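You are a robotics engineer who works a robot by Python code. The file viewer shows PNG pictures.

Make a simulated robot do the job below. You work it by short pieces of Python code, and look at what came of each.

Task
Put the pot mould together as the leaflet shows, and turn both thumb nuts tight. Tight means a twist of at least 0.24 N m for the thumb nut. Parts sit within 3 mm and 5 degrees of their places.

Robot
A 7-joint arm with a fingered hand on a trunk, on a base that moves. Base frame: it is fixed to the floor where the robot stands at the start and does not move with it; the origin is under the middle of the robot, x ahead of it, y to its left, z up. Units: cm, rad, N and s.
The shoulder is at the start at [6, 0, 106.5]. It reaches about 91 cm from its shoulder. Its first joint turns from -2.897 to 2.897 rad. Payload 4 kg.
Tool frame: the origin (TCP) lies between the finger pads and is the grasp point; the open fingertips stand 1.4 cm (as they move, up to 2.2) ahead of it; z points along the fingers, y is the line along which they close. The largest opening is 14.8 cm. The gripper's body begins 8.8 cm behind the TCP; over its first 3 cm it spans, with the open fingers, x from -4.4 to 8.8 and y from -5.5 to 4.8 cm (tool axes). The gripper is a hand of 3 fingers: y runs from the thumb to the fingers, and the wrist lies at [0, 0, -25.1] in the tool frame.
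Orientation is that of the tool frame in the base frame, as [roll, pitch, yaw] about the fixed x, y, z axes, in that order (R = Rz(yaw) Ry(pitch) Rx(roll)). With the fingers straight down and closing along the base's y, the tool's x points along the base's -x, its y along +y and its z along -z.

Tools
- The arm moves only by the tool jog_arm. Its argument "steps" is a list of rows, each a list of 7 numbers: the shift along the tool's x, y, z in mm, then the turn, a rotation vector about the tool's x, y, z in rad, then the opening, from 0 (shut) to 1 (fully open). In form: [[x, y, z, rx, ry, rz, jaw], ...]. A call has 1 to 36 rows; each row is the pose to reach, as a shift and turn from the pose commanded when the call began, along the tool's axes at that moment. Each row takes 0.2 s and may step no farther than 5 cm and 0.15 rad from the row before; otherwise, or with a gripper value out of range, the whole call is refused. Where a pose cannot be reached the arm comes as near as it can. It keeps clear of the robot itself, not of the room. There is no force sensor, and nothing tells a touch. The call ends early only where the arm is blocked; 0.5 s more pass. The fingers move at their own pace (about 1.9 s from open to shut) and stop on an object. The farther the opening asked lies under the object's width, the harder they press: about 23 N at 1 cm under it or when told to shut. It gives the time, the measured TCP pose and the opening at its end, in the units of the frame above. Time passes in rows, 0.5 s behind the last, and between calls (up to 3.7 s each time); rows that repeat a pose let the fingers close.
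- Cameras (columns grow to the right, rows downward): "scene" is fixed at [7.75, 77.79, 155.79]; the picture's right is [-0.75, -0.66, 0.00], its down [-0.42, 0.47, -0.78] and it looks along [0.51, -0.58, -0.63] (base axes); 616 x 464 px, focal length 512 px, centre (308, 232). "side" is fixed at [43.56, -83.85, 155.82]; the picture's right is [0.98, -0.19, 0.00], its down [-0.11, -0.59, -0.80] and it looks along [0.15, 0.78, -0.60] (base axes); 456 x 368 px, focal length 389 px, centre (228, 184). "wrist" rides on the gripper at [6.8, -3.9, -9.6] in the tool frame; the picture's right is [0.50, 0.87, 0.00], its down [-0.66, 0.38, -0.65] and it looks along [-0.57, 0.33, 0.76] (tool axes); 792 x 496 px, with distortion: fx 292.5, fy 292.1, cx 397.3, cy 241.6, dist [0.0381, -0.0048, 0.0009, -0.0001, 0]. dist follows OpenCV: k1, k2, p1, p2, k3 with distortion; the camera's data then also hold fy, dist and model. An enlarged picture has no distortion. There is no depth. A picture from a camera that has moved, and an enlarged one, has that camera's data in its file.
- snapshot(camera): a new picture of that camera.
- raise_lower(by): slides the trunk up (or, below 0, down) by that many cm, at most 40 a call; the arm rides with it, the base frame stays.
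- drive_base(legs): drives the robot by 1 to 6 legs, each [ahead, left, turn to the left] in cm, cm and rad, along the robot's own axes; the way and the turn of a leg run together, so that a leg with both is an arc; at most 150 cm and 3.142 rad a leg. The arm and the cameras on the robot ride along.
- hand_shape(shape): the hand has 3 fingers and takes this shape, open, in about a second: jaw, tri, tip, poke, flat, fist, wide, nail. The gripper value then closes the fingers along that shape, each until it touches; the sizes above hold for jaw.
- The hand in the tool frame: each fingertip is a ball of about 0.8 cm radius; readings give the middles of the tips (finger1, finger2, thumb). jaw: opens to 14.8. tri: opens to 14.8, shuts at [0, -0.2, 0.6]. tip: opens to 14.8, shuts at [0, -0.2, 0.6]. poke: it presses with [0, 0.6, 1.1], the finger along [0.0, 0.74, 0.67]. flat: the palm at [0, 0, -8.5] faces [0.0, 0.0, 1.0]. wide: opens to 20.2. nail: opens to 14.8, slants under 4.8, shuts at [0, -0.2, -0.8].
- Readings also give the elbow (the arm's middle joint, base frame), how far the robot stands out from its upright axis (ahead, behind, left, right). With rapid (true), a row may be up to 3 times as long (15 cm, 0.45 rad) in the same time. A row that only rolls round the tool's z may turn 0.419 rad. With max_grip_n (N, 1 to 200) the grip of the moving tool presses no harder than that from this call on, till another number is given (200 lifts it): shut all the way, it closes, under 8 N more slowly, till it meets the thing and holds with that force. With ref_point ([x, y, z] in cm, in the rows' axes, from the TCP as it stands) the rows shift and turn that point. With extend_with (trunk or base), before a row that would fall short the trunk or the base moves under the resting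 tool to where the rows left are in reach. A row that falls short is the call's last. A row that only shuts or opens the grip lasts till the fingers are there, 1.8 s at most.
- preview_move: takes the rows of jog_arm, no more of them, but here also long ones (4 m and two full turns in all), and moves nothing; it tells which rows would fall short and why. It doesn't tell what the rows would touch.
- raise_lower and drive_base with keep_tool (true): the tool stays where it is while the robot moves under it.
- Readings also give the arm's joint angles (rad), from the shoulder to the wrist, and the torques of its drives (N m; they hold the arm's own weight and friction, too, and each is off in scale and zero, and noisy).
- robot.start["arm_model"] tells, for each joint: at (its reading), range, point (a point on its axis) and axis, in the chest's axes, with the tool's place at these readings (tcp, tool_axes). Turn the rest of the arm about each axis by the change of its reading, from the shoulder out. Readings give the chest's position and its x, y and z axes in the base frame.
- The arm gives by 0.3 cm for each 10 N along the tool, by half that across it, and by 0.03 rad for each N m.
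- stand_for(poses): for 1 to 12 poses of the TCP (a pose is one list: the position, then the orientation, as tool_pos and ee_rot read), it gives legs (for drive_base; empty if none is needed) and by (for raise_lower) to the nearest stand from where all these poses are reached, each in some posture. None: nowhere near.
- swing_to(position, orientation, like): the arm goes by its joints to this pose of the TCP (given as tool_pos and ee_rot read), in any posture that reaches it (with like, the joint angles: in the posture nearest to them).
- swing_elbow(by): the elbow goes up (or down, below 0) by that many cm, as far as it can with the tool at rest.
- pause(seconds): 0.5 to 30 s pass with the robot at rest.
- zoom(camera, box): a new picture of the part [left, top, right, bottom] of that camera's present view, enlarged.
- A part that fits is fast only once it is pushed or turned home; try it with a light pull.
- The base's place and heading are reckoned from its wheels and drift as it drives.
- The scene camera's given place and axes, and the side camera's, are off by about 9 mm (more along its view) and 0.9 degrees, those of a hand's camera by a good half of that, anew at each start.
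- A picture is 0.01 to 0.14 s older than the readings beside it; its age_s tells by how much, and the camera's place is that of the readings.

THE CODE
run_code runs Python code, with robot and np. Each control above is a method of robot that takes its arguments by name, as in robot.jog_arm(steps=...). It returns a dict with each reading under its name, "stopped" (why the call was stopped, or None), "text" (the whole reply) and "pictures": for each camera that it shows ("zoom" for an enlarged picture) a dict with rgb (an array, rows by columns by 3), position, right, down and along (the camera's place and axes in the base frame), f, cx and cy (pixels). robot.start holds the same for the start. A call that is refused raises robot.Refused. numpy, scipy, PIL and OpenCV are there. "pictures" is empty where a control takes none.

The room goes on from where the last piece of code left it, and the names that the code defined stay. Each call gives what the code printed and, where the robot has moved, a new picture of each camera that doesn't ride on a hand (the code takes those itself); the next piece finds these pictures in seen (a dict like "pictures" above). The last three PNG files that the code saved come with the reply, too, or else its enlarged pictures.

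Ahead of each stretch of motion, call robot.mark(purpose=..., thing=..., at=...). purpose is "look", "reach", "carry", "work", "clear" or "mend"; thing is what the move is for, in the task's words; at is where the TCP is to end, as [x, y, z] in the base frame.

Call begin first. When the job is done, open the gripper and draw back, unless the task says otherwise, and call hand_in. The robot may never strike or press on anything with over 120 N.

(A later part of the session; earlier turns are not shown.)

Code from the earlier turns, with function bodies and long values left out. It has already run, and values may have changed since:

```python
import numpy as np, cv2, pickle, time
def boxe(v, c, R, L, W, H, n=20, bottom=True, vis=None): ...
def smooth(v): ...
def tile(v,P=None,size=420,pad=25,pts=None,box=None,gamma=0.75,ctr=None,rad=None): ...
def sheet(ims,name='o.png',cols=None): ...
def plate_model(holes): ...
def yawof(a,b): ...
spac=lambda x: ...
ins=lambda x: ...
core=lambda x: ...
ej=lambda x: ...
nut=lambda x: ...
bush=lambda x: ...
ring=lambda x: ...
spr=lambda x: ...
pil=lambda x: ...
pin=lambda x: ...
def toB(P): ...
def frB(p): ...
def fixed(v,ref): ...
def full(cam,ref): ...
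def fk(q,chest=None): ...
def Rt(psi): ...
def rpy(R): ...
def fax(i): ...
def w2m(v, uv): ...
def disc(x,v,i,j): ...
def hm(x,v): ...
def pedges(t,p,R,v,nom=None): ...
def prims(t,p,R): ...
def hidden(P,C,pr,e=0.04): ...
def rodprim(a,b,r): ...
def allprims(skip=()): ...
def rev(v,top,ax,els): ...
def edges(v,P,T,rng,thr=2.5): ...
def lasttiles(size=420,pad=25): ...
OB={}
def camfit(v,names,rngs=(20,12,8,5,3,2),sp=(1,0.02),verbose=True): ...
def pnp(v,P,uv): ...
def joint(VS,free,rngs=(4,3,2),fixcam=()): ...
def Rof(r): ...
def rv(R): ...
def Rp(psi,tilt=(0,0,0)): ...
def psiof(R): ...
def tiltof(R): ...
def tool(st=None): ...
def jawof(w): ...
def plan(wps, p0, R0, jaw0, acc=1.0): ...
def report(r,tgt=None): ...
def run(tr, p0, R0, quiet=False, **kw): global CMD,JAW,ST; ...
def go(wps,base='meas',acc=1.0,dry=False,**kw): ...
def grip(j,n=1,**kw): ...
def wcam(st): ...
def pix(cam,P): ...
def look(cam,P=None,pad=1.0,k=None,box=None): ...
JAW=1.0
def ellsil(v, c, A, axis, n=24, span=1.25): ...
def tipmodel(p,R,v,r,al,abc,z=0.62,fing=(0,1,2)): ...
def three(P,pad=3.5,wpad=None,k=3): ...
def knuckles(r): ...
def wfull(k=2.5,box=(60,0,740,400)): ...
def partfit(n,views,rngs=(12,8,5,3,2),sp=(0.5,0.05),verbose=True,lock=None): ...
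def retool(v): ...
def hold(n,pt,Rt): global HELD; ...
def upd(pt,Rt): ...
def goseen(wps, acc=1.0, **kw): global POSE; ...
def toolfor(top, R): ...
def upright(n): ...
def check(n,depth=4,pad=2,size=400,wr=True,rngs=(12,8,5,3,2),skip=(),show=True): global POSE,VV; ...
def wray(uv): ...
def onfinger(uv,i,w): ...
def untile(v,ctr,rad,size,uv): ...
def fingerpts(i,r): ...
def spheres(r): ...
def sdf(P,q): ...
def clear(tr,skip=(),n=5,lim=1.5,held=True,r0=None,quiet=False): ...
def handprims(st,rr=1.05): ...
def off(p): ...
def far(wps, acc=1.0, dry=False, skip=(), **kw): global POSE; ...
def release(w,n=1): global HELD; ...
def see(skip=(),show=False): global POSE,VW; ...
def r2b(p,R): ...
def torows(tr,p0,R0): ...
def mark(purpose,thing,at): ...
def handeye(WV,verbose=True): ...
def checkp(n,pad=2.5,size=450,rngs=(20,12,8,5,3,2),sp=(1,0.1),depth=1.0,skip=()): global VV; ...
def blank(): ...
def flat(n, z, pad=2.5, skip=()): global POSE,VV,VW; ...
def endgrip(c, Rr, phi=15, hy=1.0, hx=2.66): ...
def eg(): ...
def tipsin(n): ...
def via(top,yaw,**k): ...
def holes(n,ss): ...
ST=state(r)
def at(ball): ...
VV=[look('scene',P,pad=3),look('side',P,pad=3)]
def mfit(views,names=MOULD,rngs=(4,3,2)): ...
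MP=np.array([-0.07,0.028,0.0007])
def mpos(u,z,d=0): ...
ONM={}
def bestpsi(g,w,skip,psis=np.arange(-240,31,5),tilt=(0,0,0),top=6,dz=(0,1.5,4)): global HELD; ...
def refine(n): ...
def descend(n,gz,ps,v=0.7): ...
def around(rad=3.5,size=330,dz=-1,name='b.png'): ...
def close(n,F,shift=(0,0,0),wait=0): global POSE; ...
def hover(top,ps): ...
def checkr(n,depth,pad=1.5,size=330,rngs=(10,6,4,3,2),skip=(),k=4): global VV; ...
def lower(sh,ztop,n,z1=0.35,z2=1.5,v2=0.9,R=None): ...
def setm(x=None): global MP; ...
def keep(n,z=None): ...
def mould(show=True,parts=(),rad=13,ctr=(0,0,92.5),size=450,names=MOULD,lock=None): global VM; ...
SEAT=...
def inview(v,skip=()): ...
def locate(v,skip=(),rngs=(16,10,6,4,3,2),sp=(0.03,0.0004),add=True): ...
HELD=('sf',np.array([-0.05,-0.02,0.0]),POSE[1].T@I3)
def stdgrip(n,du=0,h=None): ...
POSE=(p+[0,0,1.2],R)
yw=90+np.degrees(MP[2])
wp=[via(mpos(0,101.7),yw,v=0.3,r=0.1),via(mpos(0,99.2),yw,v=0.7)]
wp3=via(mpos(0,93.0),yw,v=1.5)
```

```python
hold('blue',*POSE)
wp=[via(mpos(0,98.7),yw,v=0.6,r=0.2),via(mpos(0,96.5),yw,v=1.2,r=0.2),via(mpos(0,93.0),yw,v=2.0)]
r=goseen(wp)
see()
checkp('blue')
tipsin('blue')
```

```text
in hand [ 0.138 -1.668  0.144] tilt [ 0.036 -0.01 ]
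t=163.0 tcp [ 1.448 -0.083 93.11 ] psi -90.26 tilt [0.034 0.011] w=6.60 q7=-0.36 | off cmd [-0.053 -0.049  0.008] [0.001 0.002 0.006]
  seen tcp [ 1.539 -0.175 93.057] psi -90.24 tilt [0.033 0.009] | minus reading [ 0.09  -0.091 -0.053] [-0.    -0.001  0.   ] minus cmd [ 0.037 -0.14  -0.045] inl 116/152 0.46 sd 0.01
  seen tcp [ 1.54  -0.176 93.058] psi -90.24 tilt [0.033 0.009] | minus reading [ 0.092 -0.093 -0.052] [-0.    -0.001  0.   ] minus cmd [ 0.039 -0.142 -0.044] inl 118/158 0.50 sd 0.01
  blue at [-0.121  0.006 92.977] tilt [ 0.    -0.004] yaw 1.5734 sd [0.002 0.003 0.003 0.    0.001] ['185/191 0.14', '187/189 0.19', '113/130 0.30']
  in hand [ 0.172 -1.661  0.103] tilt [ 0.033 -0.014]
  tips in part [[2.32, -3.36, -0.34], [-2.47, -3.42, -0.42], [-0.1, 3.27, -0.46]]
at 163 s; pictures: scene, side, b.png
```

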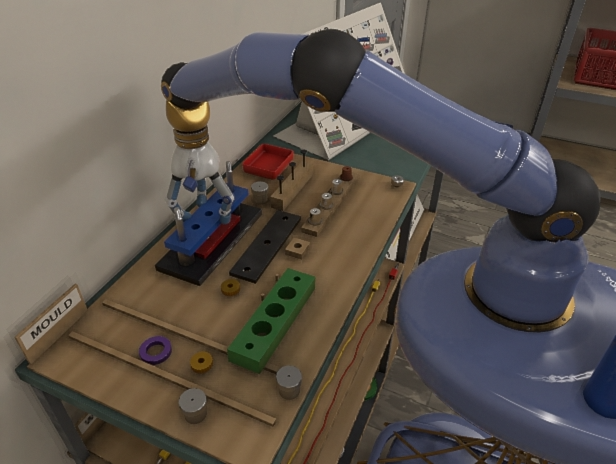

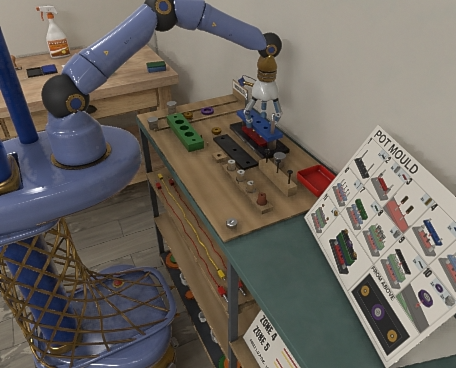

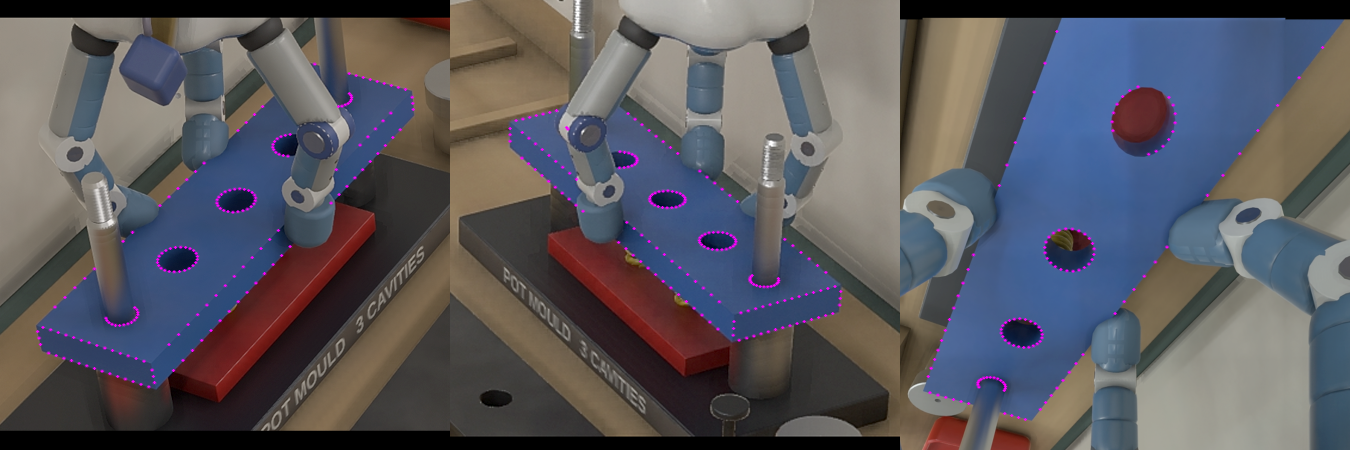

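```python
import inspect
ONM['blue']=(0,92.93,np.pi/2); SEAT.update(c1=(4.555,95.57),c2=(-4.555,95.57),c3=(0,95.57))
bl=[x.copy() if hasattr(x,'copy') else x for x in OB['blue']]
setm()
for n in ['c1','c2','c3']:
    g=OB[n][1]+[0,0,-0.1]; print(n); bestpsi(g,4.0,[n],psis=np.arange(-180,1,10))
for u in (4.555,-4.555,0):
    print(u); bestpsi(mpos(u,95.47),3.6,[],psis=np.arange(-180,1,10))
OB['blue']=bl
print(POSE[0],JAW)
```

```text
c1
-160:1.09 -150:1.05 -90:1.11 -30:1.13 -20:0.92
c2
-160:1.10 -150:1.13 -90:1.13 -30:1.13 -20:1.09
c3
-180:1.17 -170:1.17 -160:1.13 -150:1.13 -90:1.13 -80:1.13 -70:1.13 -60:1.13 -50:1.13 -40:1.13 -30:1.13 -20:1.09
4.555
-140:0.99 -130:1.10 -120:1.10 -110:1.10 -100:1.00 -20:0.99 -10:1.10 0:1.10
-4.555
-180:1.10 -170:1.10 -160:1.00 -80:0.99 -70:1.10 -60:1.10 -50:1.10 -40:1.00
0
-180:1.10 -170:1.10 -160:1.10 -150:1.10 -140:1.10 -130:1.10 -120:1.10 -110:1.10 -100:1.10 -90:1.10 -80:1.10 -70:1.10 -60:1.10 -50:1.10 -40:1.10 -30:1.10 -20:1.10 -10:1.10 0:1.10
[ 1.54  -0.176 93.058] 0.0
at 163 s; pictures: none, as the robot has not moved
```

```python
p0=POSE[0].copy()
mark('clear','blue plate',p0+[0,0,3])
release(8.6)
OB['blue'][1][2]=92.93
n='c3'; g=OB[n][1]+[0,0,-0.1]
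wp=[dict(p=p0+[0,0,2.6],R=Rp(-90),jaw=jawof(8.6),v=3,r=1.0),dict(p=np.array([-7,-1.5,96.5]),jaw=jawof(5.5),r=3),dict(p=g+[0,0,5],jaw=jawof(4.0),r=2),dict(p=g+[0,0,2.3],v=4)]
c=clear(far(wp,dry=True),skip=[]); print(c)
```

```text
t=164.6 tcp [ 1.351 -0.056 93.201] psi -90.60 tilt [0.033 0.011] w=8.86 q7=-0.36 | off cmd [-0.15  -0.022  0.099] [-0.     0.002  0.   ]
   tips [[4.58, 2.61, 0.55], [-4.37, 2.57, 0.59], [0.01, -5.31, 0.62]]
  clear (13 rows): ['blue -0.12 f2.0@0', 'PR 0.87 k1@3']
  clear (13 rows): ['blue -0.12 f2.0@0', 'PR 0.87 k1@3']
-0.11936056205133161
at 165 s; pictures: scene, side
```

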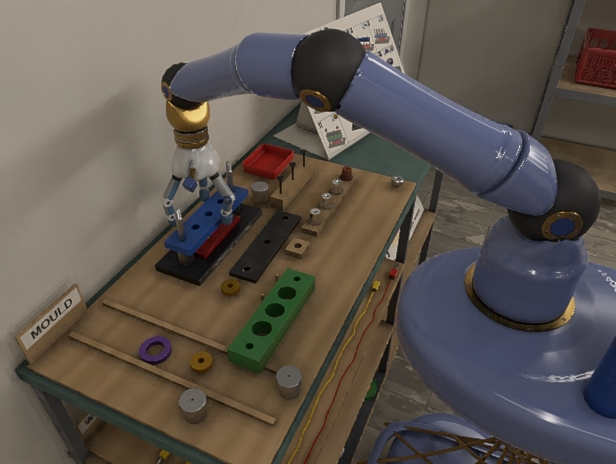

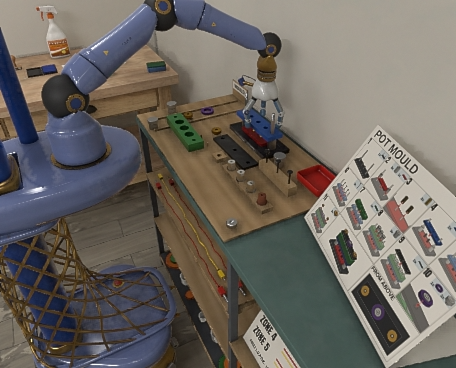

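```python
wp[0]['p']=p0+[-0.4,0,2.6]
clear(far(wp,dry=True)[2:])
mark('reach','core',g)
far(wp)
see(); refine(n)
mould(parts=['blue'],lock=None,rad=12)
```

```text
clear (13 rows): ['blue -0.04 f2.0@0', 'PR 0.88 k1@3']
  clear (11 rows): ['PR 0.93 k1@1']
  clear (13 rows): ['blue -0.04 f2.0@0', 'PR 0.88 k1@3']
t=167.4 tcp [-17.363 -12.895  92.092] psi -90.09 tilt [-0.001  0.001] w=4.08 q7=-0.83 | off cmd [-0.042  0.107 -0.012] [-0.001  0.001 -0.002]
  seen tcp [-17.349 -12.945  92.169] psi -90.11 tilt [-0.002  0.001] | minus reading [ 0.015 -0.05   0.077] [-0.  0. -0.] minus cmd [-0.027  0.056  0.065] inl 743/835 0.31 sd 0.005
  c3 by hand camera [-0.007 -0.001  0.   ] [0.003 0.003] 116
  fit [-0.069  0.036  0.002] sd [0.002 0.003 0.   ]  inl ['192/427 0.30', '122/427 0.35']
  blue at [-0.133  0.088 92.977] tilt [-0.    -0.006] yaw 1.5726 sd [0.004 0.004 0.003 0.    0.001] ['230/233 0.14', '193/196 0.20']
    off its seat [-0.064  0.052  0.047]
at 167 s; pictures: scene, side, b.png
```

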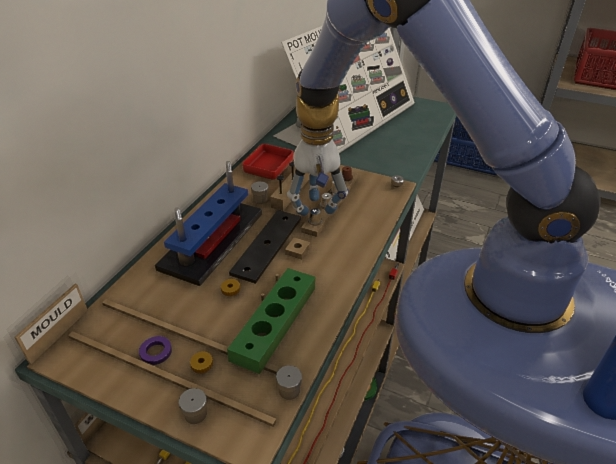

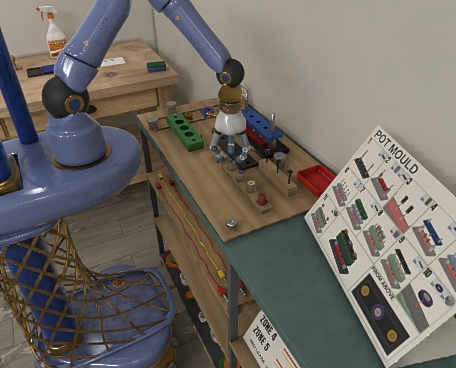

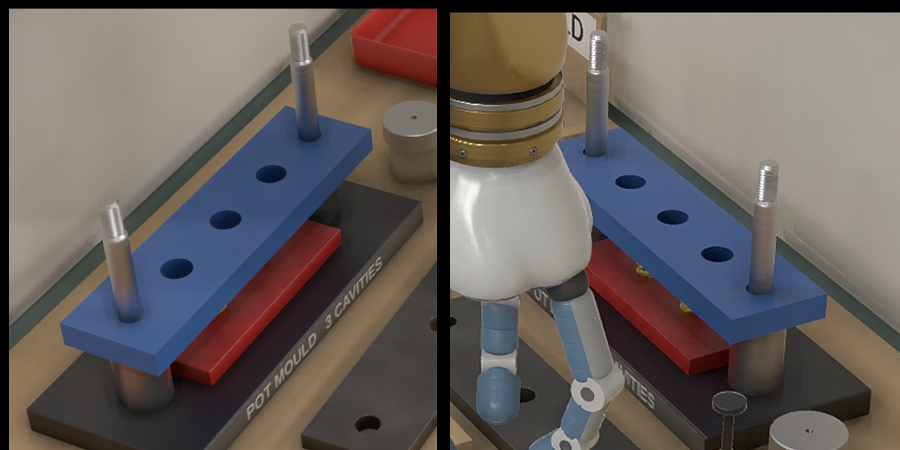

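```python
g=descend(n,OB[n][1][2]-0.12,-90)
miss=g-POSE[0]
close(n,8,shift=miss*[1,1,0] if np.abs(miss[:2]).max()>0.06 else (0,0,0))
checkr(n,2.65)
```

```text
t=168.8 tcp [-17.179 -13.136  89.891] psi -90.09 tilt [-0.001  0.002] w=4.08 q7=-0.86 | off cmd [-0.026  0.07   0.121] [-0.003  0.003 -0.004]
  seen tcp [-17.131 -13.139  89.895] psi -90.11 tilt [-0.001  0.002] | minus reading [ 0.048 -0.003  0.004] [ 0.001  0.    -0.   ] minus cmd [0.022 0.067 0.124] inl 651/740 0.32 sd 0.004
  miss [0.053 0.014 0.06 ]
t=170.5 tcp [-17.179 -13.136  89.901] psi -90.09 tilt [-0.001  0.002] w=1.69 q7=-0.86 | off cmd [-0.026  0.07   0.131] [-0.003  0.003 -0.004]
   tips [[1.33, 0.8, 0.62], [-1.36, 0.84, 0.65], [-0.02, -1.51, 0.54]]
  seen tcp [-17.127 -13.144  89.909] psi -90.09 tilt [-0.001  0.002] | minus reading [ 0.052 -0.008  0.007] [ 0.001  0.    -0.   ] minus cmd [0.026 0.062 0.138] inl 530/613 0.31 sd 0.004
  c3 at [-17.164 -13.187  89.956] tilt [-0.001 -0.02 ]  sd [0.005 0.004 0.005 0.003 0.004] ['58/76 0.52', '73/81 0.46', '60/74 0.57']
  in hand [-0.043 -0.037 -0.047] tilt [ 0.001 -0.022]
  bottom [-17.111 -13.191  87.306]
at 171 s; pictures: scene, side, b.png
```

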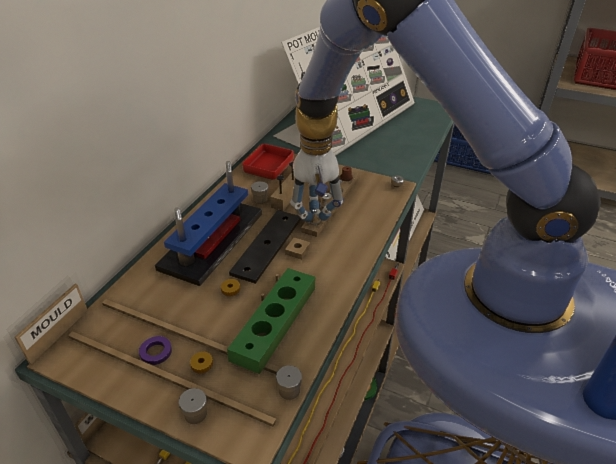

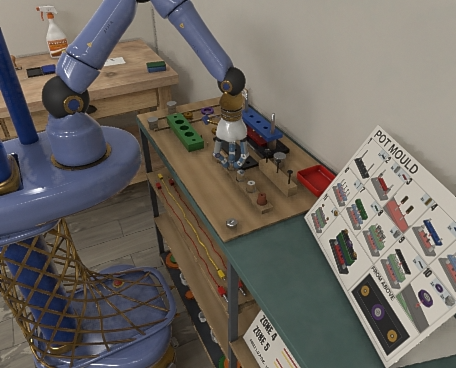

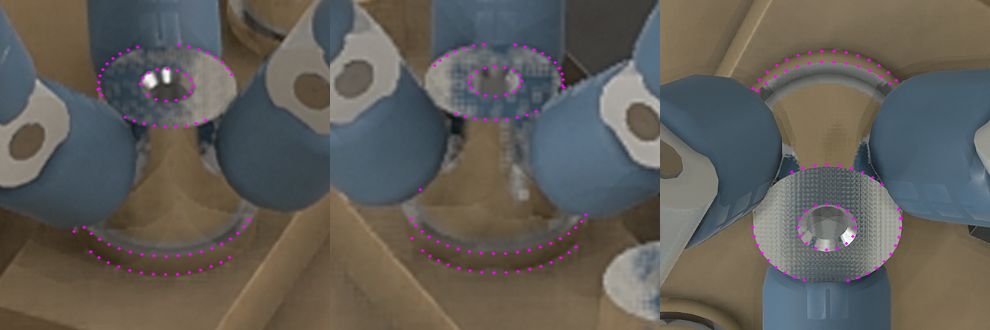

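```python
def upright(n):
    OB[n][2]=np.eye(3); hold(n,*POSE)
def bluepos(u,z): 
    c,R=OB['blue'][1:]; a=np.arctan2(R[1,0],R[0,0]); return np.r_[c[0]+u*np.cos(a),c[1]+u*np.sin(a),z]
upright(n)
p0=POSE[0].copy()
ph,Rh=hover(bluepos(4.555,97.5),-115)
wp=[dict(p=p0+[0,0,1.6],v=1.0,r=0.3),dict(p=p0+[0.3,0.3,4.5],r=2),dict(p=np.array([-7,1.0,98.6]),R=Rp(-110),r=3),dict(p=ph+[0,0,0.9],R=Rh,r=0.7),dict(p=ph,v=1.5)]
c=clear(far(wp,dry=True)[3:],quiet=False); print(c)
```

```text
in hand [-0.043 -0.037 -0.047] tilt [-0.001 -0.002]
  clear (14 rows): ['cb -0.50 held@0', 'blue 0.67 held@13', 'board 0.88 held@0']
  clear (11 rows): ['blue 0.67 held@10']
0.6681795253860654
at 171 s; pictures: none, as the robot has not moved
```

```python
mark('carry','core',hover(bluepos(4.555,95.6),-115)[0])
far(wp)
b=checkr(n,3.9)
print(bluepos(4.555,0)-b, bluepos(4.555,0)-OB[n][1])
```

```text
clear (14 rows): ['cb -0.50 held@0', 'blue 0.67 held@13', 'board 0.88 held@0']
t=173.7 tcp [-0.162  4.756 97.47 ] psi -114.78 tilt [-0.003  0.001] w=1.66 q7=0.12 | off cmd [ 0.102  0.067 -0.022] [-0.003  0.002  0.003]
  seen tcp [-0.087  4.718 97.424] psi -114.68 tilt [-0.005 -0.   ] | minus reading [ 0.075 -0.038 -0.046] [-0.001 -0.001  0.002] minus cmd [ 0.177  0.029 -0.067] inl 709/842 0.32 sd 0.007
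  c3 at [-0.117  4.731 97.564] tilt [-0.013 -0.023]  sd [0.004 0.004 0.005 0.003 0.003] ['39/67 0.87', '81/89 0.27', '47/62 0.56']
  in hand [-0.002 -0.032 -0.14 ] tilt [-0.003 -0.024]
  bottom [-0.026  4.682 93.665]
[ -0.115  -0.039 -93.665] [ -0.024  -0.088 -97.564]
at 174 s; pictures: scene, side, b.png
```

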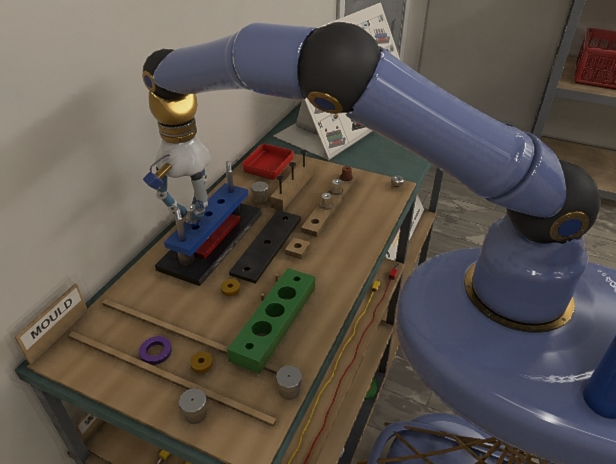

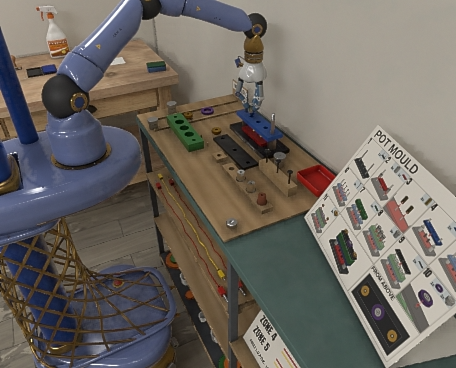

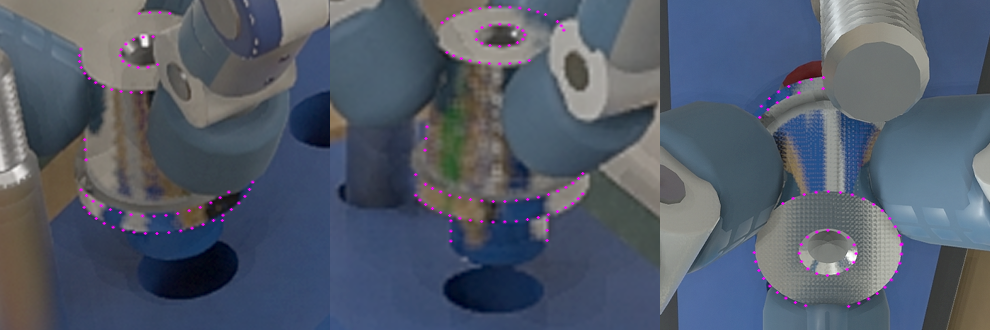

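```python
upright(n)
lower([-0.05,-0.07],95.64,n,z1=0.4,z2=1.1,v2=0.7)
b=checkr(n,2.65)
```

```text
in hand [-0.002 -0.032 -0.14 ] tilt [-0.004  0.002]
t=175.2 tcp [-0.296  4.614 95.784] psi -114.78 tilt [-0.002  0.   ] w=1.66 q7=0.11 | off cmd [ 0.017 -0.013  0.217] [-0.001  0.001  0.003]
   [[1.33, 0.8, 0.62], [-1.36, 0.84, 0.65], [-0.02, -1.51, 0.54]] [0.03, -13.63, -6.26, -4.52, 0.12, -0.02, -0.06]
  seen tcp [-0.191  4.609 95.666] psi -114.67 tilt [-0.003 -0.001] | minus reading [ 0.106 -0.005 -0.118] [-0.002 -0.001  0.002] minus cmd [ 0.123 -0.019  0.099] inl 599/731 0.37 sd 0.007
  c3 at [-0.214  4.6   95.785] tilt [-0.008 -0.017]  sd [0.004 0.005 0.004 0.003 0.004] ['67/72 0.47', '79/82 0.19', '44/58 0.57']
  in hand [-0.018 -0.017 -0.119] tilt [-0.003 -0.016]
  bottom [-0.168  4.579 93.135]
at 175 s; pictures: scene, side, b.png
```

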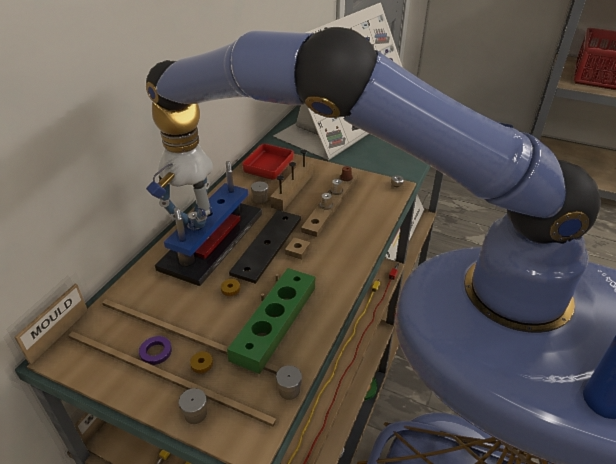

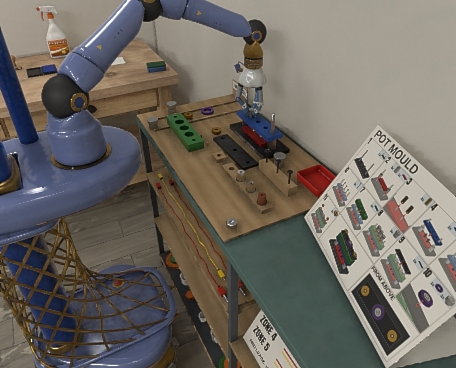

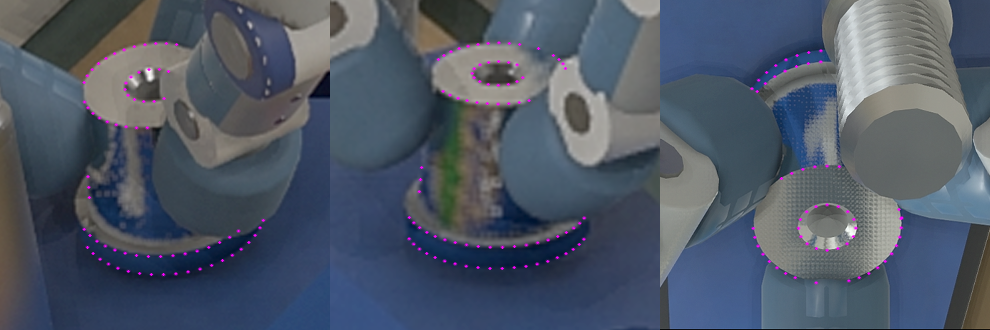

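```python
p0=POSE[0].copy()
mark('clear','core',p0+[0,0,2.3])
release(3.6)
ONM['c3']=(4.6,95.66,0,-0.07); SEAT['c3']=(4.555,95.6); SEAT['c2']=(-4.555,95.6); SEAT['c1']=(0,95.6); setm()
n='c2'; g=OB[n][1]+[0,0,-0.1]
wp=[dict(p=p0+[0,0,2.2],v=3,r=0.8),dict(p=np.array([-7,1.0,98.3]),R=Rp(-110),jaw=jawof(4.0),r=3),dict(p=g+[0,0,5.3],R=Rp(-90),r=2),dict(p=g+[0,0,2.3],v=4)]
c=clear(far(wp,dry=True)[2:]); assert c>0.4
mark('reach','core',g)
far(wp)
see(); refine(n)
mould(parts=['blue','c3'],lock=None,rad=12)
```

```text
t=176.6 tcp [-0.274  4.619 95.743] psi -114.78 tilt [-0.002  0.   ] w=3.49 q7=0.11 | off cmd [ 0.04  -0.009  0.176] [-0.001  0.001  0.003]
   tips [[2.25, 1.32, 0.55], [-2.25, 1.32, 0.66], [0.02, -2.6, 0.67]]
  clear (15 rows): ['c3 0.65 f0.0@0', 'PL 1.33 f0.0@2']
  clear (13 rows): ['c3 0.91 f0.0@0', 'PL 1.33 f0.0@0']
  clear (15 rows): ['c3 0.65 f0.0@0', 'PL 1.33 f0.0@2']
t=180.1 tcp [-17.251 -19.171  92.055] psi -89.92 tilt [0.002 0.004] w=3.91 q7=-0.96 | off cmd [ 0.053 -0.036  0.068] [0.002 0.004 0.001]
  seen tcp [-17.334 -19.209  92.052] psi -89.93 tilt [0.001 0.004] | minus reading [-0.083 -0.039 -0.003] [-0.001 -0.    -0.   ] minus cmd [-0.03  -0.075  0.065] inl 530/574 0.29 sd 0.005
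  c2 by hand camera [-0.002 -0.003  0.   ] [0.003 0.003] 115
  fit [-0.064  0.035  0.002] sd [0.003 0.004 0.   ]  inl ['186/427 0.31', '67/427 0.38']
  blue at [-0.13   0.089 92.977] tilt [-0.    -0.005] yaw 1.5727 sd [0.004 0.005 0.004 0.    0.001] ['203/205 0.15', '128/130 0.21']
    off its seat [-0.066  0.055  0.047]
  c3 at [-0.085  4.48  95.522] tilt [-0.005 -0.005]  sd [0.09  0.107 0.106 0.005 0.005] ['92/94 0.12', '0/0 -1.00']
    off its seat [-0.013 -0.11  -0.078]
at 180 s; pictures: scene, side, b.png
```

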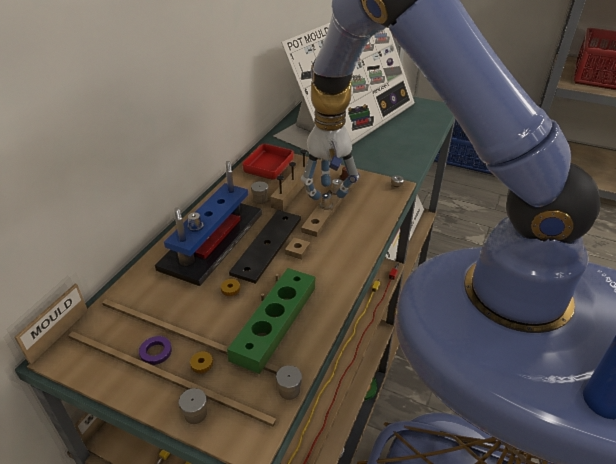

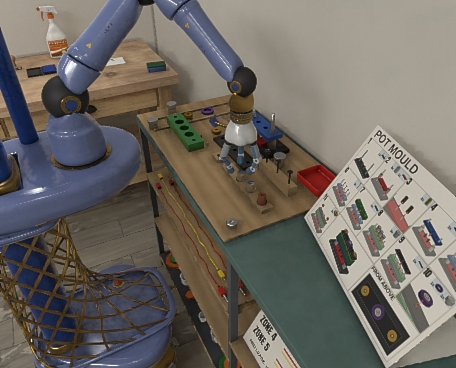

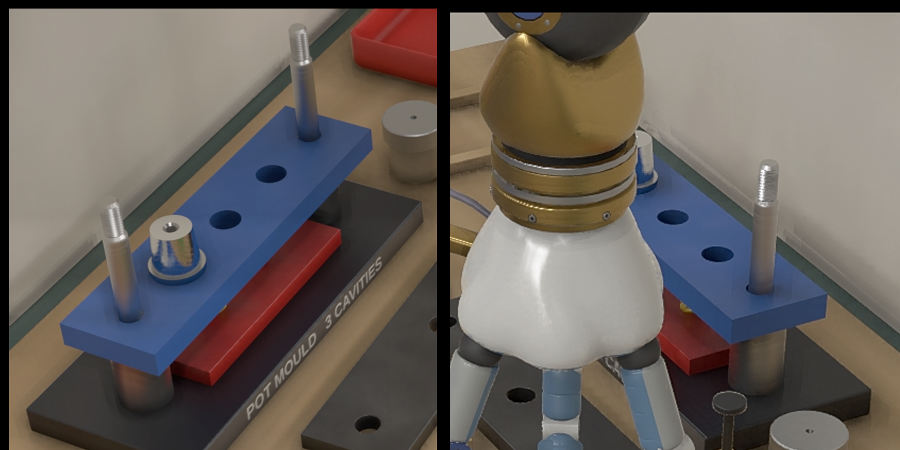

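```python
ONM['c3']=(4.6,95.66,0,-0.07); setm()
OB['blue'][1][2]=92.97
def pick(n,dz,ps,F,depth):
    g=descend(n,OB[n][1][2]+dz,ps)
    miss=g-POSE[0]
    close(n,F,shift=miss*[1,1,0] if np.abs(miss[:2]).max()>0.07 else (0,0,0))
    checkr(n,depth); upright(n)
pick(n,-0.15,-90,8,2.65)
p0=POSE[0].copy()
ph,Rh=hover(bluepos(-4.555,97.4),-65)
wp=[dict(p=p0+[0,0,1.6],v=1.0,r=0.3),dict(p=p0+[0.3,0.8,4.5],r=2),dict(p=np.array([-7.5,-3.0,98.6]),R=Rp(-68),r=3),dict(p=ph+[0,0,0.9],R=Rh,r=0.7),dict(p=ph,v=1.5)]
c=clear(far(wp,dry=True)[3:]); assert c>0.4 and np.abs(HELD[1][:2]).max()<0.15
mark('carry','core',hover(bluepos(-4.555,95.6),-65)[0])
far(wp)
b=checkr(n,3.9)
print(bluepos(-4.555,0)-b, bluepos(-4.555,0)-OB[n][1])
```

```text
t=181.3 tcp [-17.24  -19.28   89.813] psi -89.92 tilt [0.002 0.004] w=3.91 q7=-0.98 | off cmd [-0.099 -0.132  0.07 ] [0.002 0.008 0.003]
  seen tcp [-17.195 -19.244  89.856] psi -89.91 tilt [0.001 0.003] | minus reading [0.045 0.036 0.043] [-0.001 -0.001  0.   ] minus cmd [-0.054 -0.097  0.112] inl 488/533 0.35 sd 0.004
  miss [-0.015 -0.023  0.048]
t=183.0 tcp [-17.249 -19.277  89.793] psi -89.92 tilt [0.002 0.004] w=1.74 q7=-0.98 | off cmd [-0.109 -0.13   0.049] [0.002 0.008 0.003]
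   tips [[1.39, 0.76, 0.58], [-1.46, 0.79, 0.54], [0.02, -1.58, 0.6]]
  seen tcp [-17.197 -19.247  89.842] psi -89.92 tilt [0.001 0.003] | minus reading [0.053 0.03  0.049] [-0.    -0.001 -0.   ] minus cmd [-0.056 -0.1    0.099] inl 437/495 0.35 sd 0.004
  c2 at [-17.172 -19.234  89.965] tilt [-0.012  0.007]  sd [0.004 0.004 0.005 0.003 0.004] ['63/82 0.66', '75/81 0.48', '69/78 0.44']
  in hand [ 0.014  0.025 -0.123] tilt [0.013 0.004]
  bottom [-17.191 -19.265  87.316]
  in hand [ 0.014  0.025 -0.123] tilt [ 0.001 -0.003]
  clear (14 rows): ['cb -0.48 held@0', 'blue 0.53 held@13', 'board 0.91 held@0', 'PR 0.98 f1.1@9']
  clear (11 rows): ['blue 0.53 held@10', 'PR 0.98 f1.1@6']
  clear (14 rows): ['cb -0.48 held@0', 'blue 0.53 held@13', 'board 0.91 held@0', 'PR 0.98 f1.1@9']
t=186.1 tcp [-0.145 -4.469 97.615] psi -64.99 tilt [0.004 0.003] w=1.74 q7=-0.81 | off cmd [0.087 0.017 0.231] [0.004 0.004 0.   ]
  seen tcp [-0.107 -4.369 97.589] psi -64.84 tilt [0.004 0.003] | minus reading [ 0.038  0.1   -0.026] [ 0.001 -0.     0.003] minus cmd [0.126 0.118 0.205] inl 459/645 0.65 sd 0.005
  c2 at [-0.048 -4.384 97.642] tilt [-0.008  0.018]  sd [0.005 0.004 0.005 0.003 0.003] ['73/85 0.51', '62/77 0.35', '57/73 0.46']
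  in hand [-0.039  0.046 -0.053] tilt [0.004 0.019]
  bottom [-0.118 -4.414 93.743]
[ -0.002  -0.052 -93.743] [ -0.073  -0.081 -97.642]
at 186 s; pictures: scene, side, b.png
```

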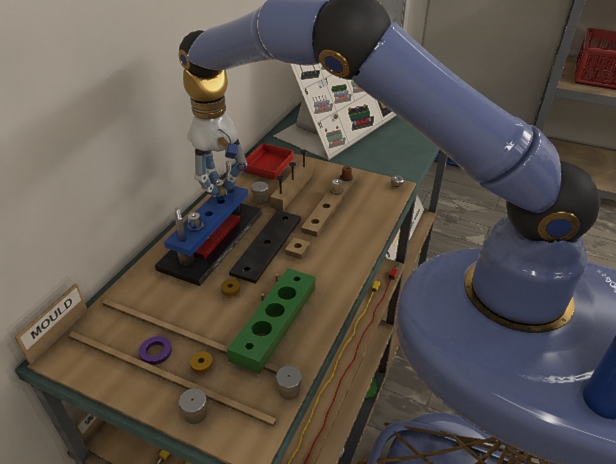

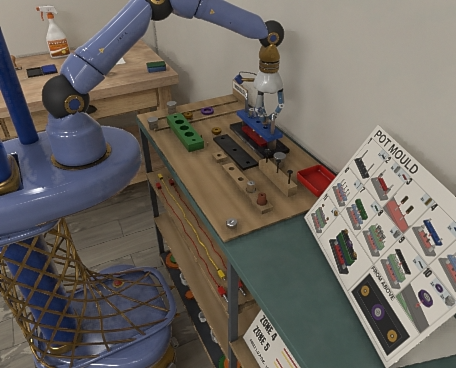

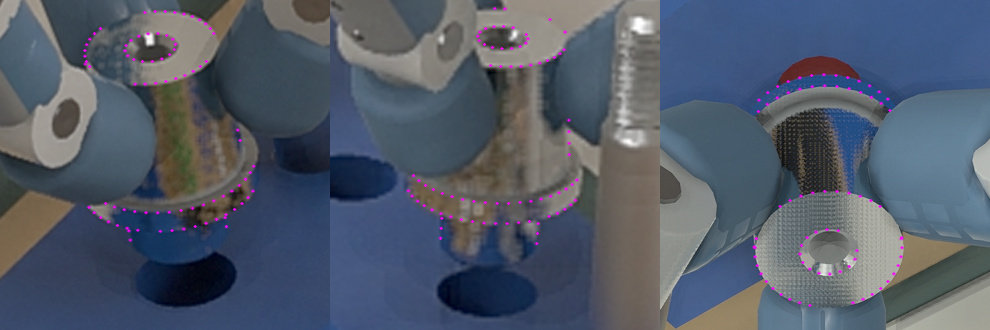

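```python
upright(n)
lower([-0.02,-0.06],95.56,n,z1=0.5,z2=1.2,v2=0.7)
b=checkr(n,2.65)
```

```text
in hand [-0.039  0.046 -0.053] tilt [ 0.005 -0.   ]
t=187.7 tcp [-0.305 -4.363 95.394] psi -64.99 tilt [0.004 0.003] w=1.79 q7=-0.83 | off cmd [-0.059  0.193  0.092] [0.004 0.004 0.   ]
   [[1.39, 0.76, 0.58], [-1.46, 0.79, 0.54], [0.02, -1.58, 0.6]] [-0.01, -13.03, -4.63, -4.98, 0.16, -0.02, -0.02]
  seen tcp [-0.221 -4.47  95.517] psi -64.83 tilt [0.005 0.003] | minus reading [ 0.083 -0.107  0.123] [ 0.001 -0.     0.003] minus cmd [0.024 0.086 0.215] inl 414/593 0.59 sd 0.004
  c2 at [-0.169 -4.501 95.61 ] tilt [-0.001  0.007]  sd [0.005 0.004 0.004 0.003 0.003] ['76/86 0.44', '77/81 0.22', '59/76 0.43']
  in hand [-0.05   0.034 -0.093] tilt [0.004 0.007]
  bottom [-0.189 -4.505 92.96 ]
at 188 s; pictures: scene, side, b.png
```

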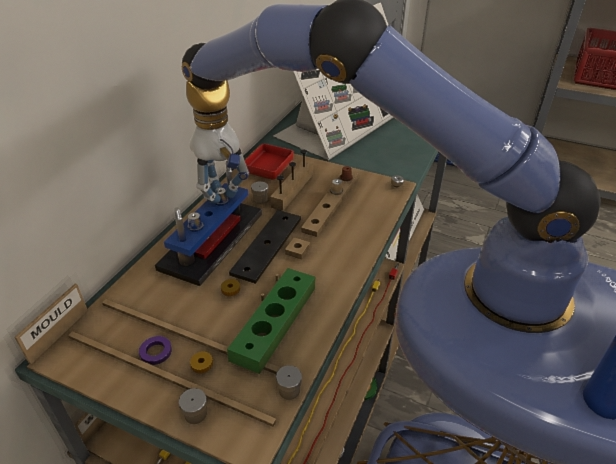

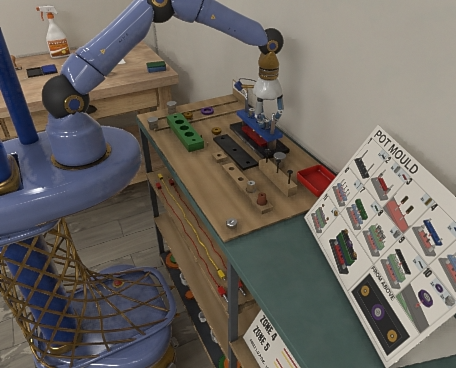

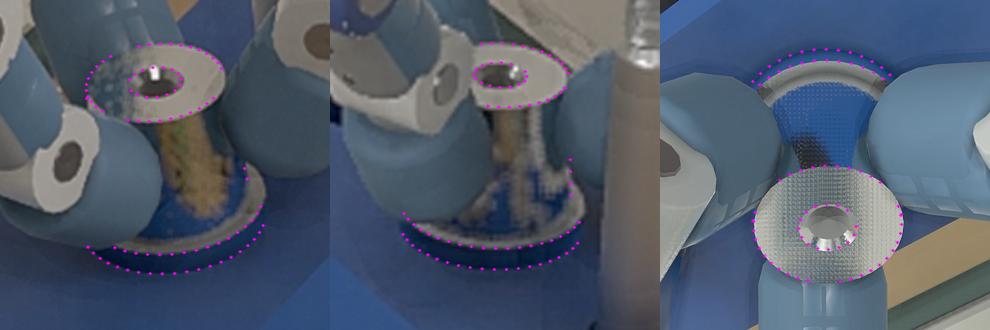

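```python
p0=POSE[0].copy()
mark('clear','core',p0+[0,0,2.3])
release(3.6)
keep('c2',95.61); setm(); OB['blue'][1][2]=92.97
n='c1'; g=OB[n][1]+[0,0,-0.15]
wp=[dict(p=p0+[0,0,2.2],v=3,r=0.8),dict(p=np.array([-8,-3.6,98.3]),R=Rp(-68),jaw=jawof(4.0),r=3),dict(p=g+[0,0,5.8],R=Rp(-90),r=2),dict(p=g+[0,0,2.3],v=4)]
c=clear(far(wp,dry=True)[2:]); assert c>0.4
mark('reach','core',g)
far(wp)
see(); refine(n)
pick(n,-0.15,-90,8,2.65)
```

```text
t=188.9 tcp [-0.292 -4.356 95.374] psi -64.99 tilt [0.004 0.003] w=3.62 q7=-0.83 | off cmd [-0.047  0.2    0.071] [0.004 0.004 0.   ]
   tips [[2.23, 1.32, 0.62], [-2.24, 1.29, 0.59], [0.06, -2.47, 0.5]]
  clear (15 rows): ['PR 0.22 f1.1@3', 'c2 0.62 f1.0@0']
  clear (13 rows): ['PR 0.22 f1.1@1', 'c2 0.91 f1.0@0']
Traceback (most recent call last):
  File "code110", line 7, in <module>
    c=clear(far(wp,dry=True)[2:]); assert c>0.4
                                          ^^^^^
AssertionError
at 189 s; pictures: scene, side
```

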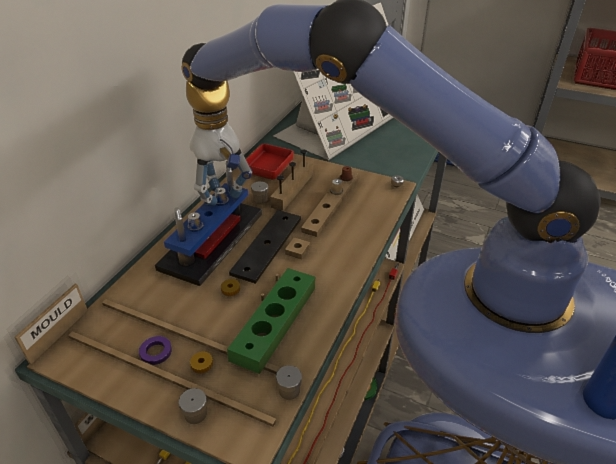

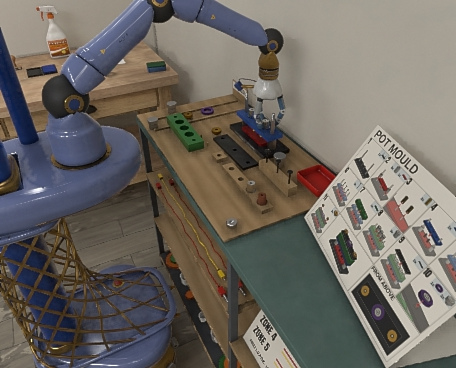

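```python
wp=[dict(p=p0+[0,0,2.2],v=3,r=0.8),dict(p=np.array([-8.5,-1.8,98.3]),R=Rp(-65),jaw=jawof(3.6),r=3),dict(p=g+[0,0,5.8],R=Rp(-90),jaw=jawof(4.0),r=2),dict(p=g+[0,0,2.3],v=4)]
c=clear(far(wp,dry=True)[2:]); assert c>0.4
mark('reach','core',g)
far(wp)
see(); refine(n)
pick(n,-0.15,-90,8,2.65)
```

```text
clear (16 rows): ['c2 0.62 f1.0@0', 'PR 1.08 f1.1@2']
  clear (14 rows): ['c2 0.84 f1.0@0', 'PR 1.08 f1.1@0']
  clear (16 rows): ['c2 0.62 f1.0@0', 'PR 1.08 f1.1@2']
t=192.4 tcp [-17.242 -25.292  92.229] psi -90.03 tilt [ 0.001 -0.004] w=4.17 q7=-1.06 | off cmd [-0.069 -0.076  0.199] [ 0.001 -0.003 -0.   ]
  seen tcp [-17.218 -25.267  92.12 ] psi -89.99 tilt [ 0.    -0.003] | minus reading [ 0.024  0.025 -0.108] [-0.     0.001  0.001] minus cmd [-0.045 -0.052  0.09 ] inl 358/393 0.39 sd 0.005
  c1 by hand camera [-0.011  0.001  0.   ] [0.003 0.003] 114
t=193.7 tcp [-17.229 -25.245  89.856] psi -89.92 tilt [ 0.001 -0.004] w=4.17 q7=-1.07 | off cmd [-0.084 -0.014  0.14 ] [ 0.001 -0.006  0.002]
  seen tcp [-17.183 -25.262  89.8  ] psi -89.94 tilt [-0.    -0.003] | minus reading [ 0.047 -0.018 -0.056] [-0.001  0.001 -0.   ] minus cmd [-0.038 -0.032  0.083] inl 280/311 0.37 sd 0.005
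  miss [ 0.002  0.018 -0.007]
t=195.5 tcp [-17.236 -25.232  89.836] psi -90.03 tilt [ 0.001 -0.004] w=1.82 q7=-1.08 | off cmd [-0.091 -0.002  0.119] [ 0.001 -0.006 -0.   ]
   tips [[1.47, 0.89, 0.55], [-1.26, 0.77, 0.52], [0.05, -1.73, 0.56]]
  seen tcp [-17.184 -25.27   89.779] psi -89.97 tilt [ 0.    -0.003] | minus reading [ 0.052 -0.038 -0.057] [-0.001  0.001  0.001] minus cmd [-0.039 -0.04   0.063] inl 198/224 0.33 sd 0.005
  c1 at [-17.214 -25.204  89.965] tilt [ 0.002 -0.001]  sd [0.003 0.004 0.004 0.002 0.003] ['85/91 0.37', '83/92 0.38', '78/84 0.31']
  in hand [ 0.066 -0.029 -0.185] tilt [-0.002  0.002]
  bottom [-17.21  -25.199  87.315]
  in hand [ 0.066 -0.029 -0.185] tilt [0.    0.003]
at 196 s; pictures: scene, side, b.png
```

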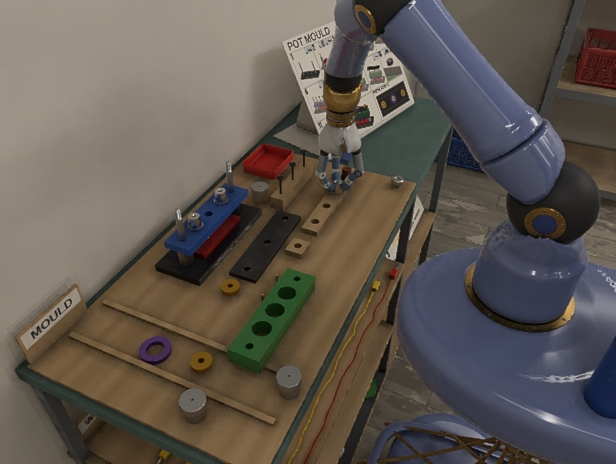

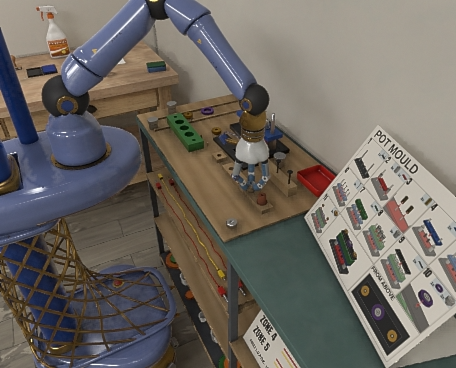

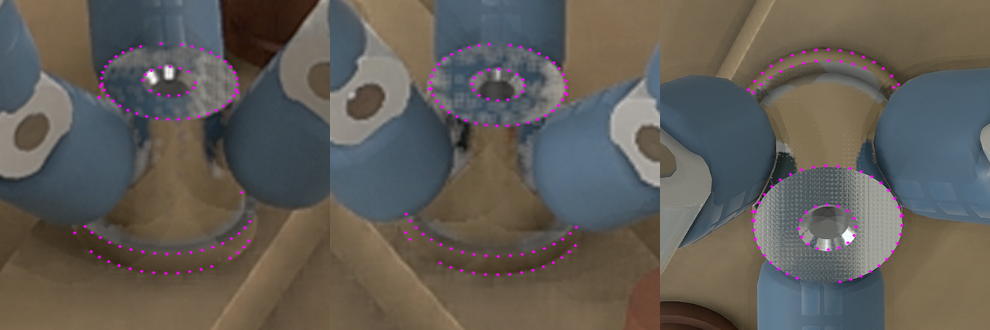

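```python
p0=POSE[0].copy()
ph,Rh=hover(bluepos(0,97.4),-90)
wp=[dict(p=p0+[0,0,1.6],v=1.0,r=0.3),dict(p=p0+[0.3,1.0,4.5],r=2),dict(p=np.array([-9,-1.0,98.6]),R=Rh,r=4),dict(p=ph+[0,0,0.9],R=Rh,r=0.7),dict(p=ph,v=1.5)]
c=clear(far(wp,dry=True)[3:]); assert c>0.4
mark('carry','core',hover(bluepos(0,95.6),-90)[0])
far(wp)
b=checkr(n,3.9)
print(bluepos(0,0)-b, bluepos(0,0)-OB[n][1])
```

```text
clear (16 rows): ['cb -0.48 held@0', 'blue 0.53 held@15', 'board 0.90 held@0', 'c3 1.31 f0.0@15', 'c2 1.38 f1.0@15']
  clear (13 rows): ['blue 0.53 held@12', 'c3 1.31 f0.0@12', 'c2 1.38 f1.0@12']
  clear (16 rows): ['cb -0.48 held@0', 'blue 0.53 held@15', 'board 0.90 held@0', 'c3 1.31 f0.0@15', 'c2 1.38 f1.0@15']
t=199.2 tcp [-0.196  0.103 97.219] psi -90.15 tilt [-0.002 -0.   ] w=1.77 q7=-0.35 | off cmd [-0.064  0.095  0.151] [-0.002  0.    -0.002]
  seen tcp [-0.041  0.182 97.235] psi -89.99 tilt [-0.004 -0.002] | minus reading [0.156 0.079 0.015] [-0.001 -0.001  0.003] minus cmd [0.091 0.174 0.166] inl 484/719 0.62 sd 0.005
  c1 at [-0.018  0.229 97.394] tilt [0.032 0.023]  sd [0.004 0.004 0.005 0.003 0.003] ['62/88 0.74', '75/92 0.41', '82/87 0.35']
  in hand [ 0.047  0.023 -0.16 ] tilt [-0.035  0.024]
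  bottom [-0.106  0.353 93.497]
[ -0.023  -0.264 -93.497] [ -0.112  -0.14  -97.394]
at 199 s; pictures: scene, side, b.png
```

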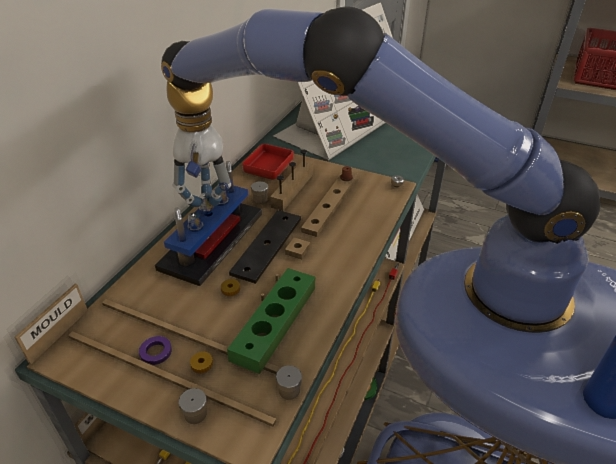

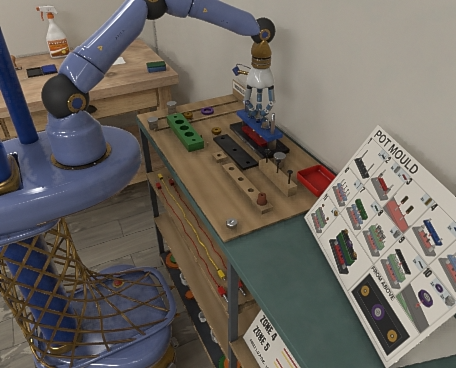

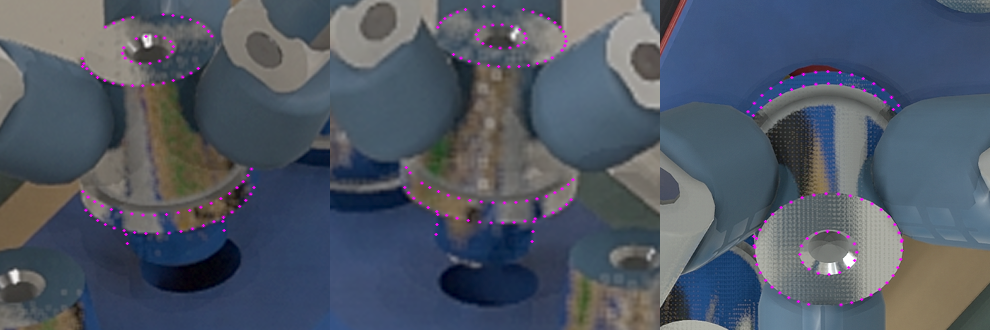

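```python
from scipy.spatial.transform import Rotation as Rot
def righted(n,k=1.0):
    z=OB[n][2][:,2]; ax=np.cross(z,[0,0,1]); return Rot.from_rotvec(ax*k).as_matrix()
def setdown(n,xy,zs,vs,k=1.0,depth=3.9):
    # put the held round part's bottom over xy, righted, then down through the top heights zs
    Q=righted(n,k); Rt=Q@POSE[1]; zax=Q@OB[n][2][:,2]; a=HELD[1]
    wp=[]
    for i,(z,v) in enumerate(zip(zs,vs)):
        top=np.r_[np.asarray(xy)[:2]+zax[:2]*depth,z]
        wp.append(dict(p=top-Rt@a,R=Rt,v=v,r=0.1))
    return goseen(wp)
setdown(n,bluepos(0,0),[97.15,96.3,95.6],[0.35,0.5,0.7],k=0.85)
b=checkr(n,2.65)
```

```text
t=200.7 tcp [-0.255 -0.07  95.382] psi -90.09 tilt [-0.025 -0.021] w=1.77 q7=-0.36 | off cmd [-0.026  0.08   0.108] [ 0.002 -0.001 -0.001]
  seen tcp [-0.159 -0.062 95.393] psi -89.98 tilt [-0.027 -0.023] | minus reading [0.097 0.008 0.011] [-0.002 -0.002  0.002] minus cmd [0.071 0.088 0.119] inl 475/695 0.69 sd 0.004
  c1 at [-0.144  0.046 95.607] tilt [-0.002 -0.   ]  sd [0.003 0.004 0.004 0.003 0.003] ['89/94 0.28', '82/84 0.14', '86/89 0.39']
  in hand [ 0.102  0.02  -0.217] tilt [-0.025  0.023]
  bottom [-0.143  0.04  92.957]
at 201 s; pictures: scene, side, b.png
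```

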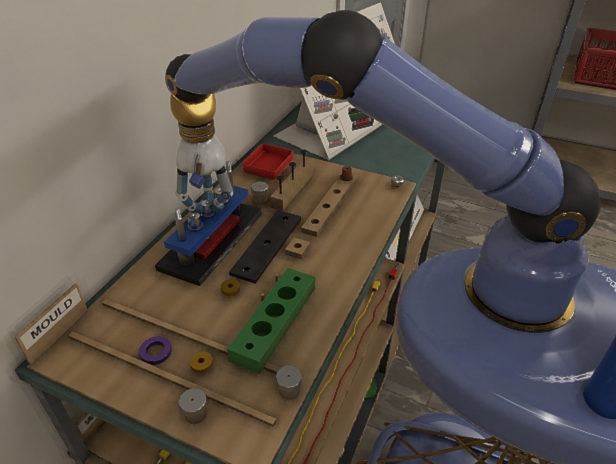

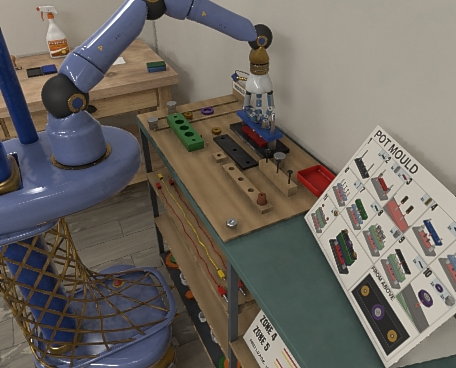

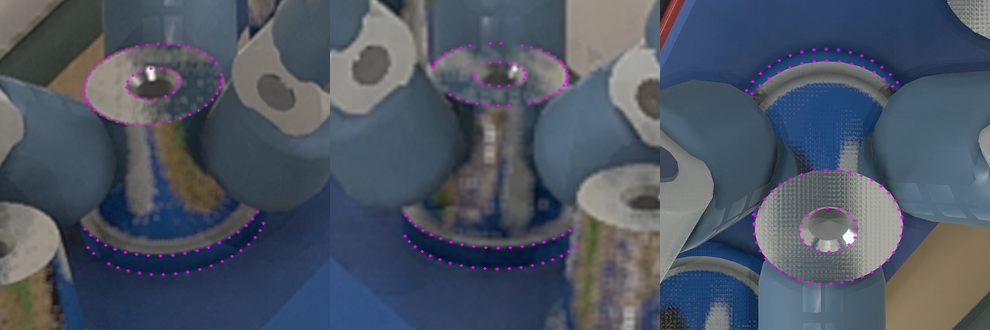

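```python
keep('c1',95.61); setm(); OB['blue'][1][2]=92.97
for e in ['e3','e2','e1']:
    print(e); bestpsi(OB[e][1]+[0,0,0.42],3.2,[e],psis=np.arange(-180,1,10))
p0=POSE[0].copy()
mark('clear','core',p0+[0,0,2.3])
release(3.3)
n='e3'; g=OB[n][1]+[0,0,0.42]
wp=[dict(p=p0+[0,0,2.4],R=Rp(-90),v=3,r=0.8),dict(p=np.array([-8.5,-0.8,98.3]),jaw=jawof(3.2),r=2.5),dict(p=np.array([-8.5,-12,98.0]),r=3),dict(p=g+[0,0,3.5],r=1.2),dict(p=g+[0,0,1.8],v=3)]
c=clear(far(wp,dry=True)[2:])
```

```text
e3
-180:2.72 -70:2.90 -60:2.72
e2
-170:1.61 -160:1.84 -150:1.86 -90:1.85 -30:1.86 -20:1.84 -10:1.61
e1
-130:3.00 -120:3.00 -110:2.97 -10:2.97 0:3.00
t=201.9 tcp [-0.115 -0.057 95.291] psi -90.09 tilt [-0.025 -0.021] w=3.32 q7=-0.36 | off cmd [0.114 0.093 0.017] [ 0.002 -0.001 -0.001]
   tips [[2.14, 1.32, 0.55], [-2.1, 1.21, 0.61], [-0.05, -2.39, 0.61]]
  clear (13 rows): ['c2 0.40 f1.0@0', 'c1 0.42 f0.0@0', 'c3 0.52 f0.0@0']
  clear (11 rows): ['c1 1.25 f0.0@0', 'c2 1.28 f1.0@0']
at 202 s; pictures: scene, side
```

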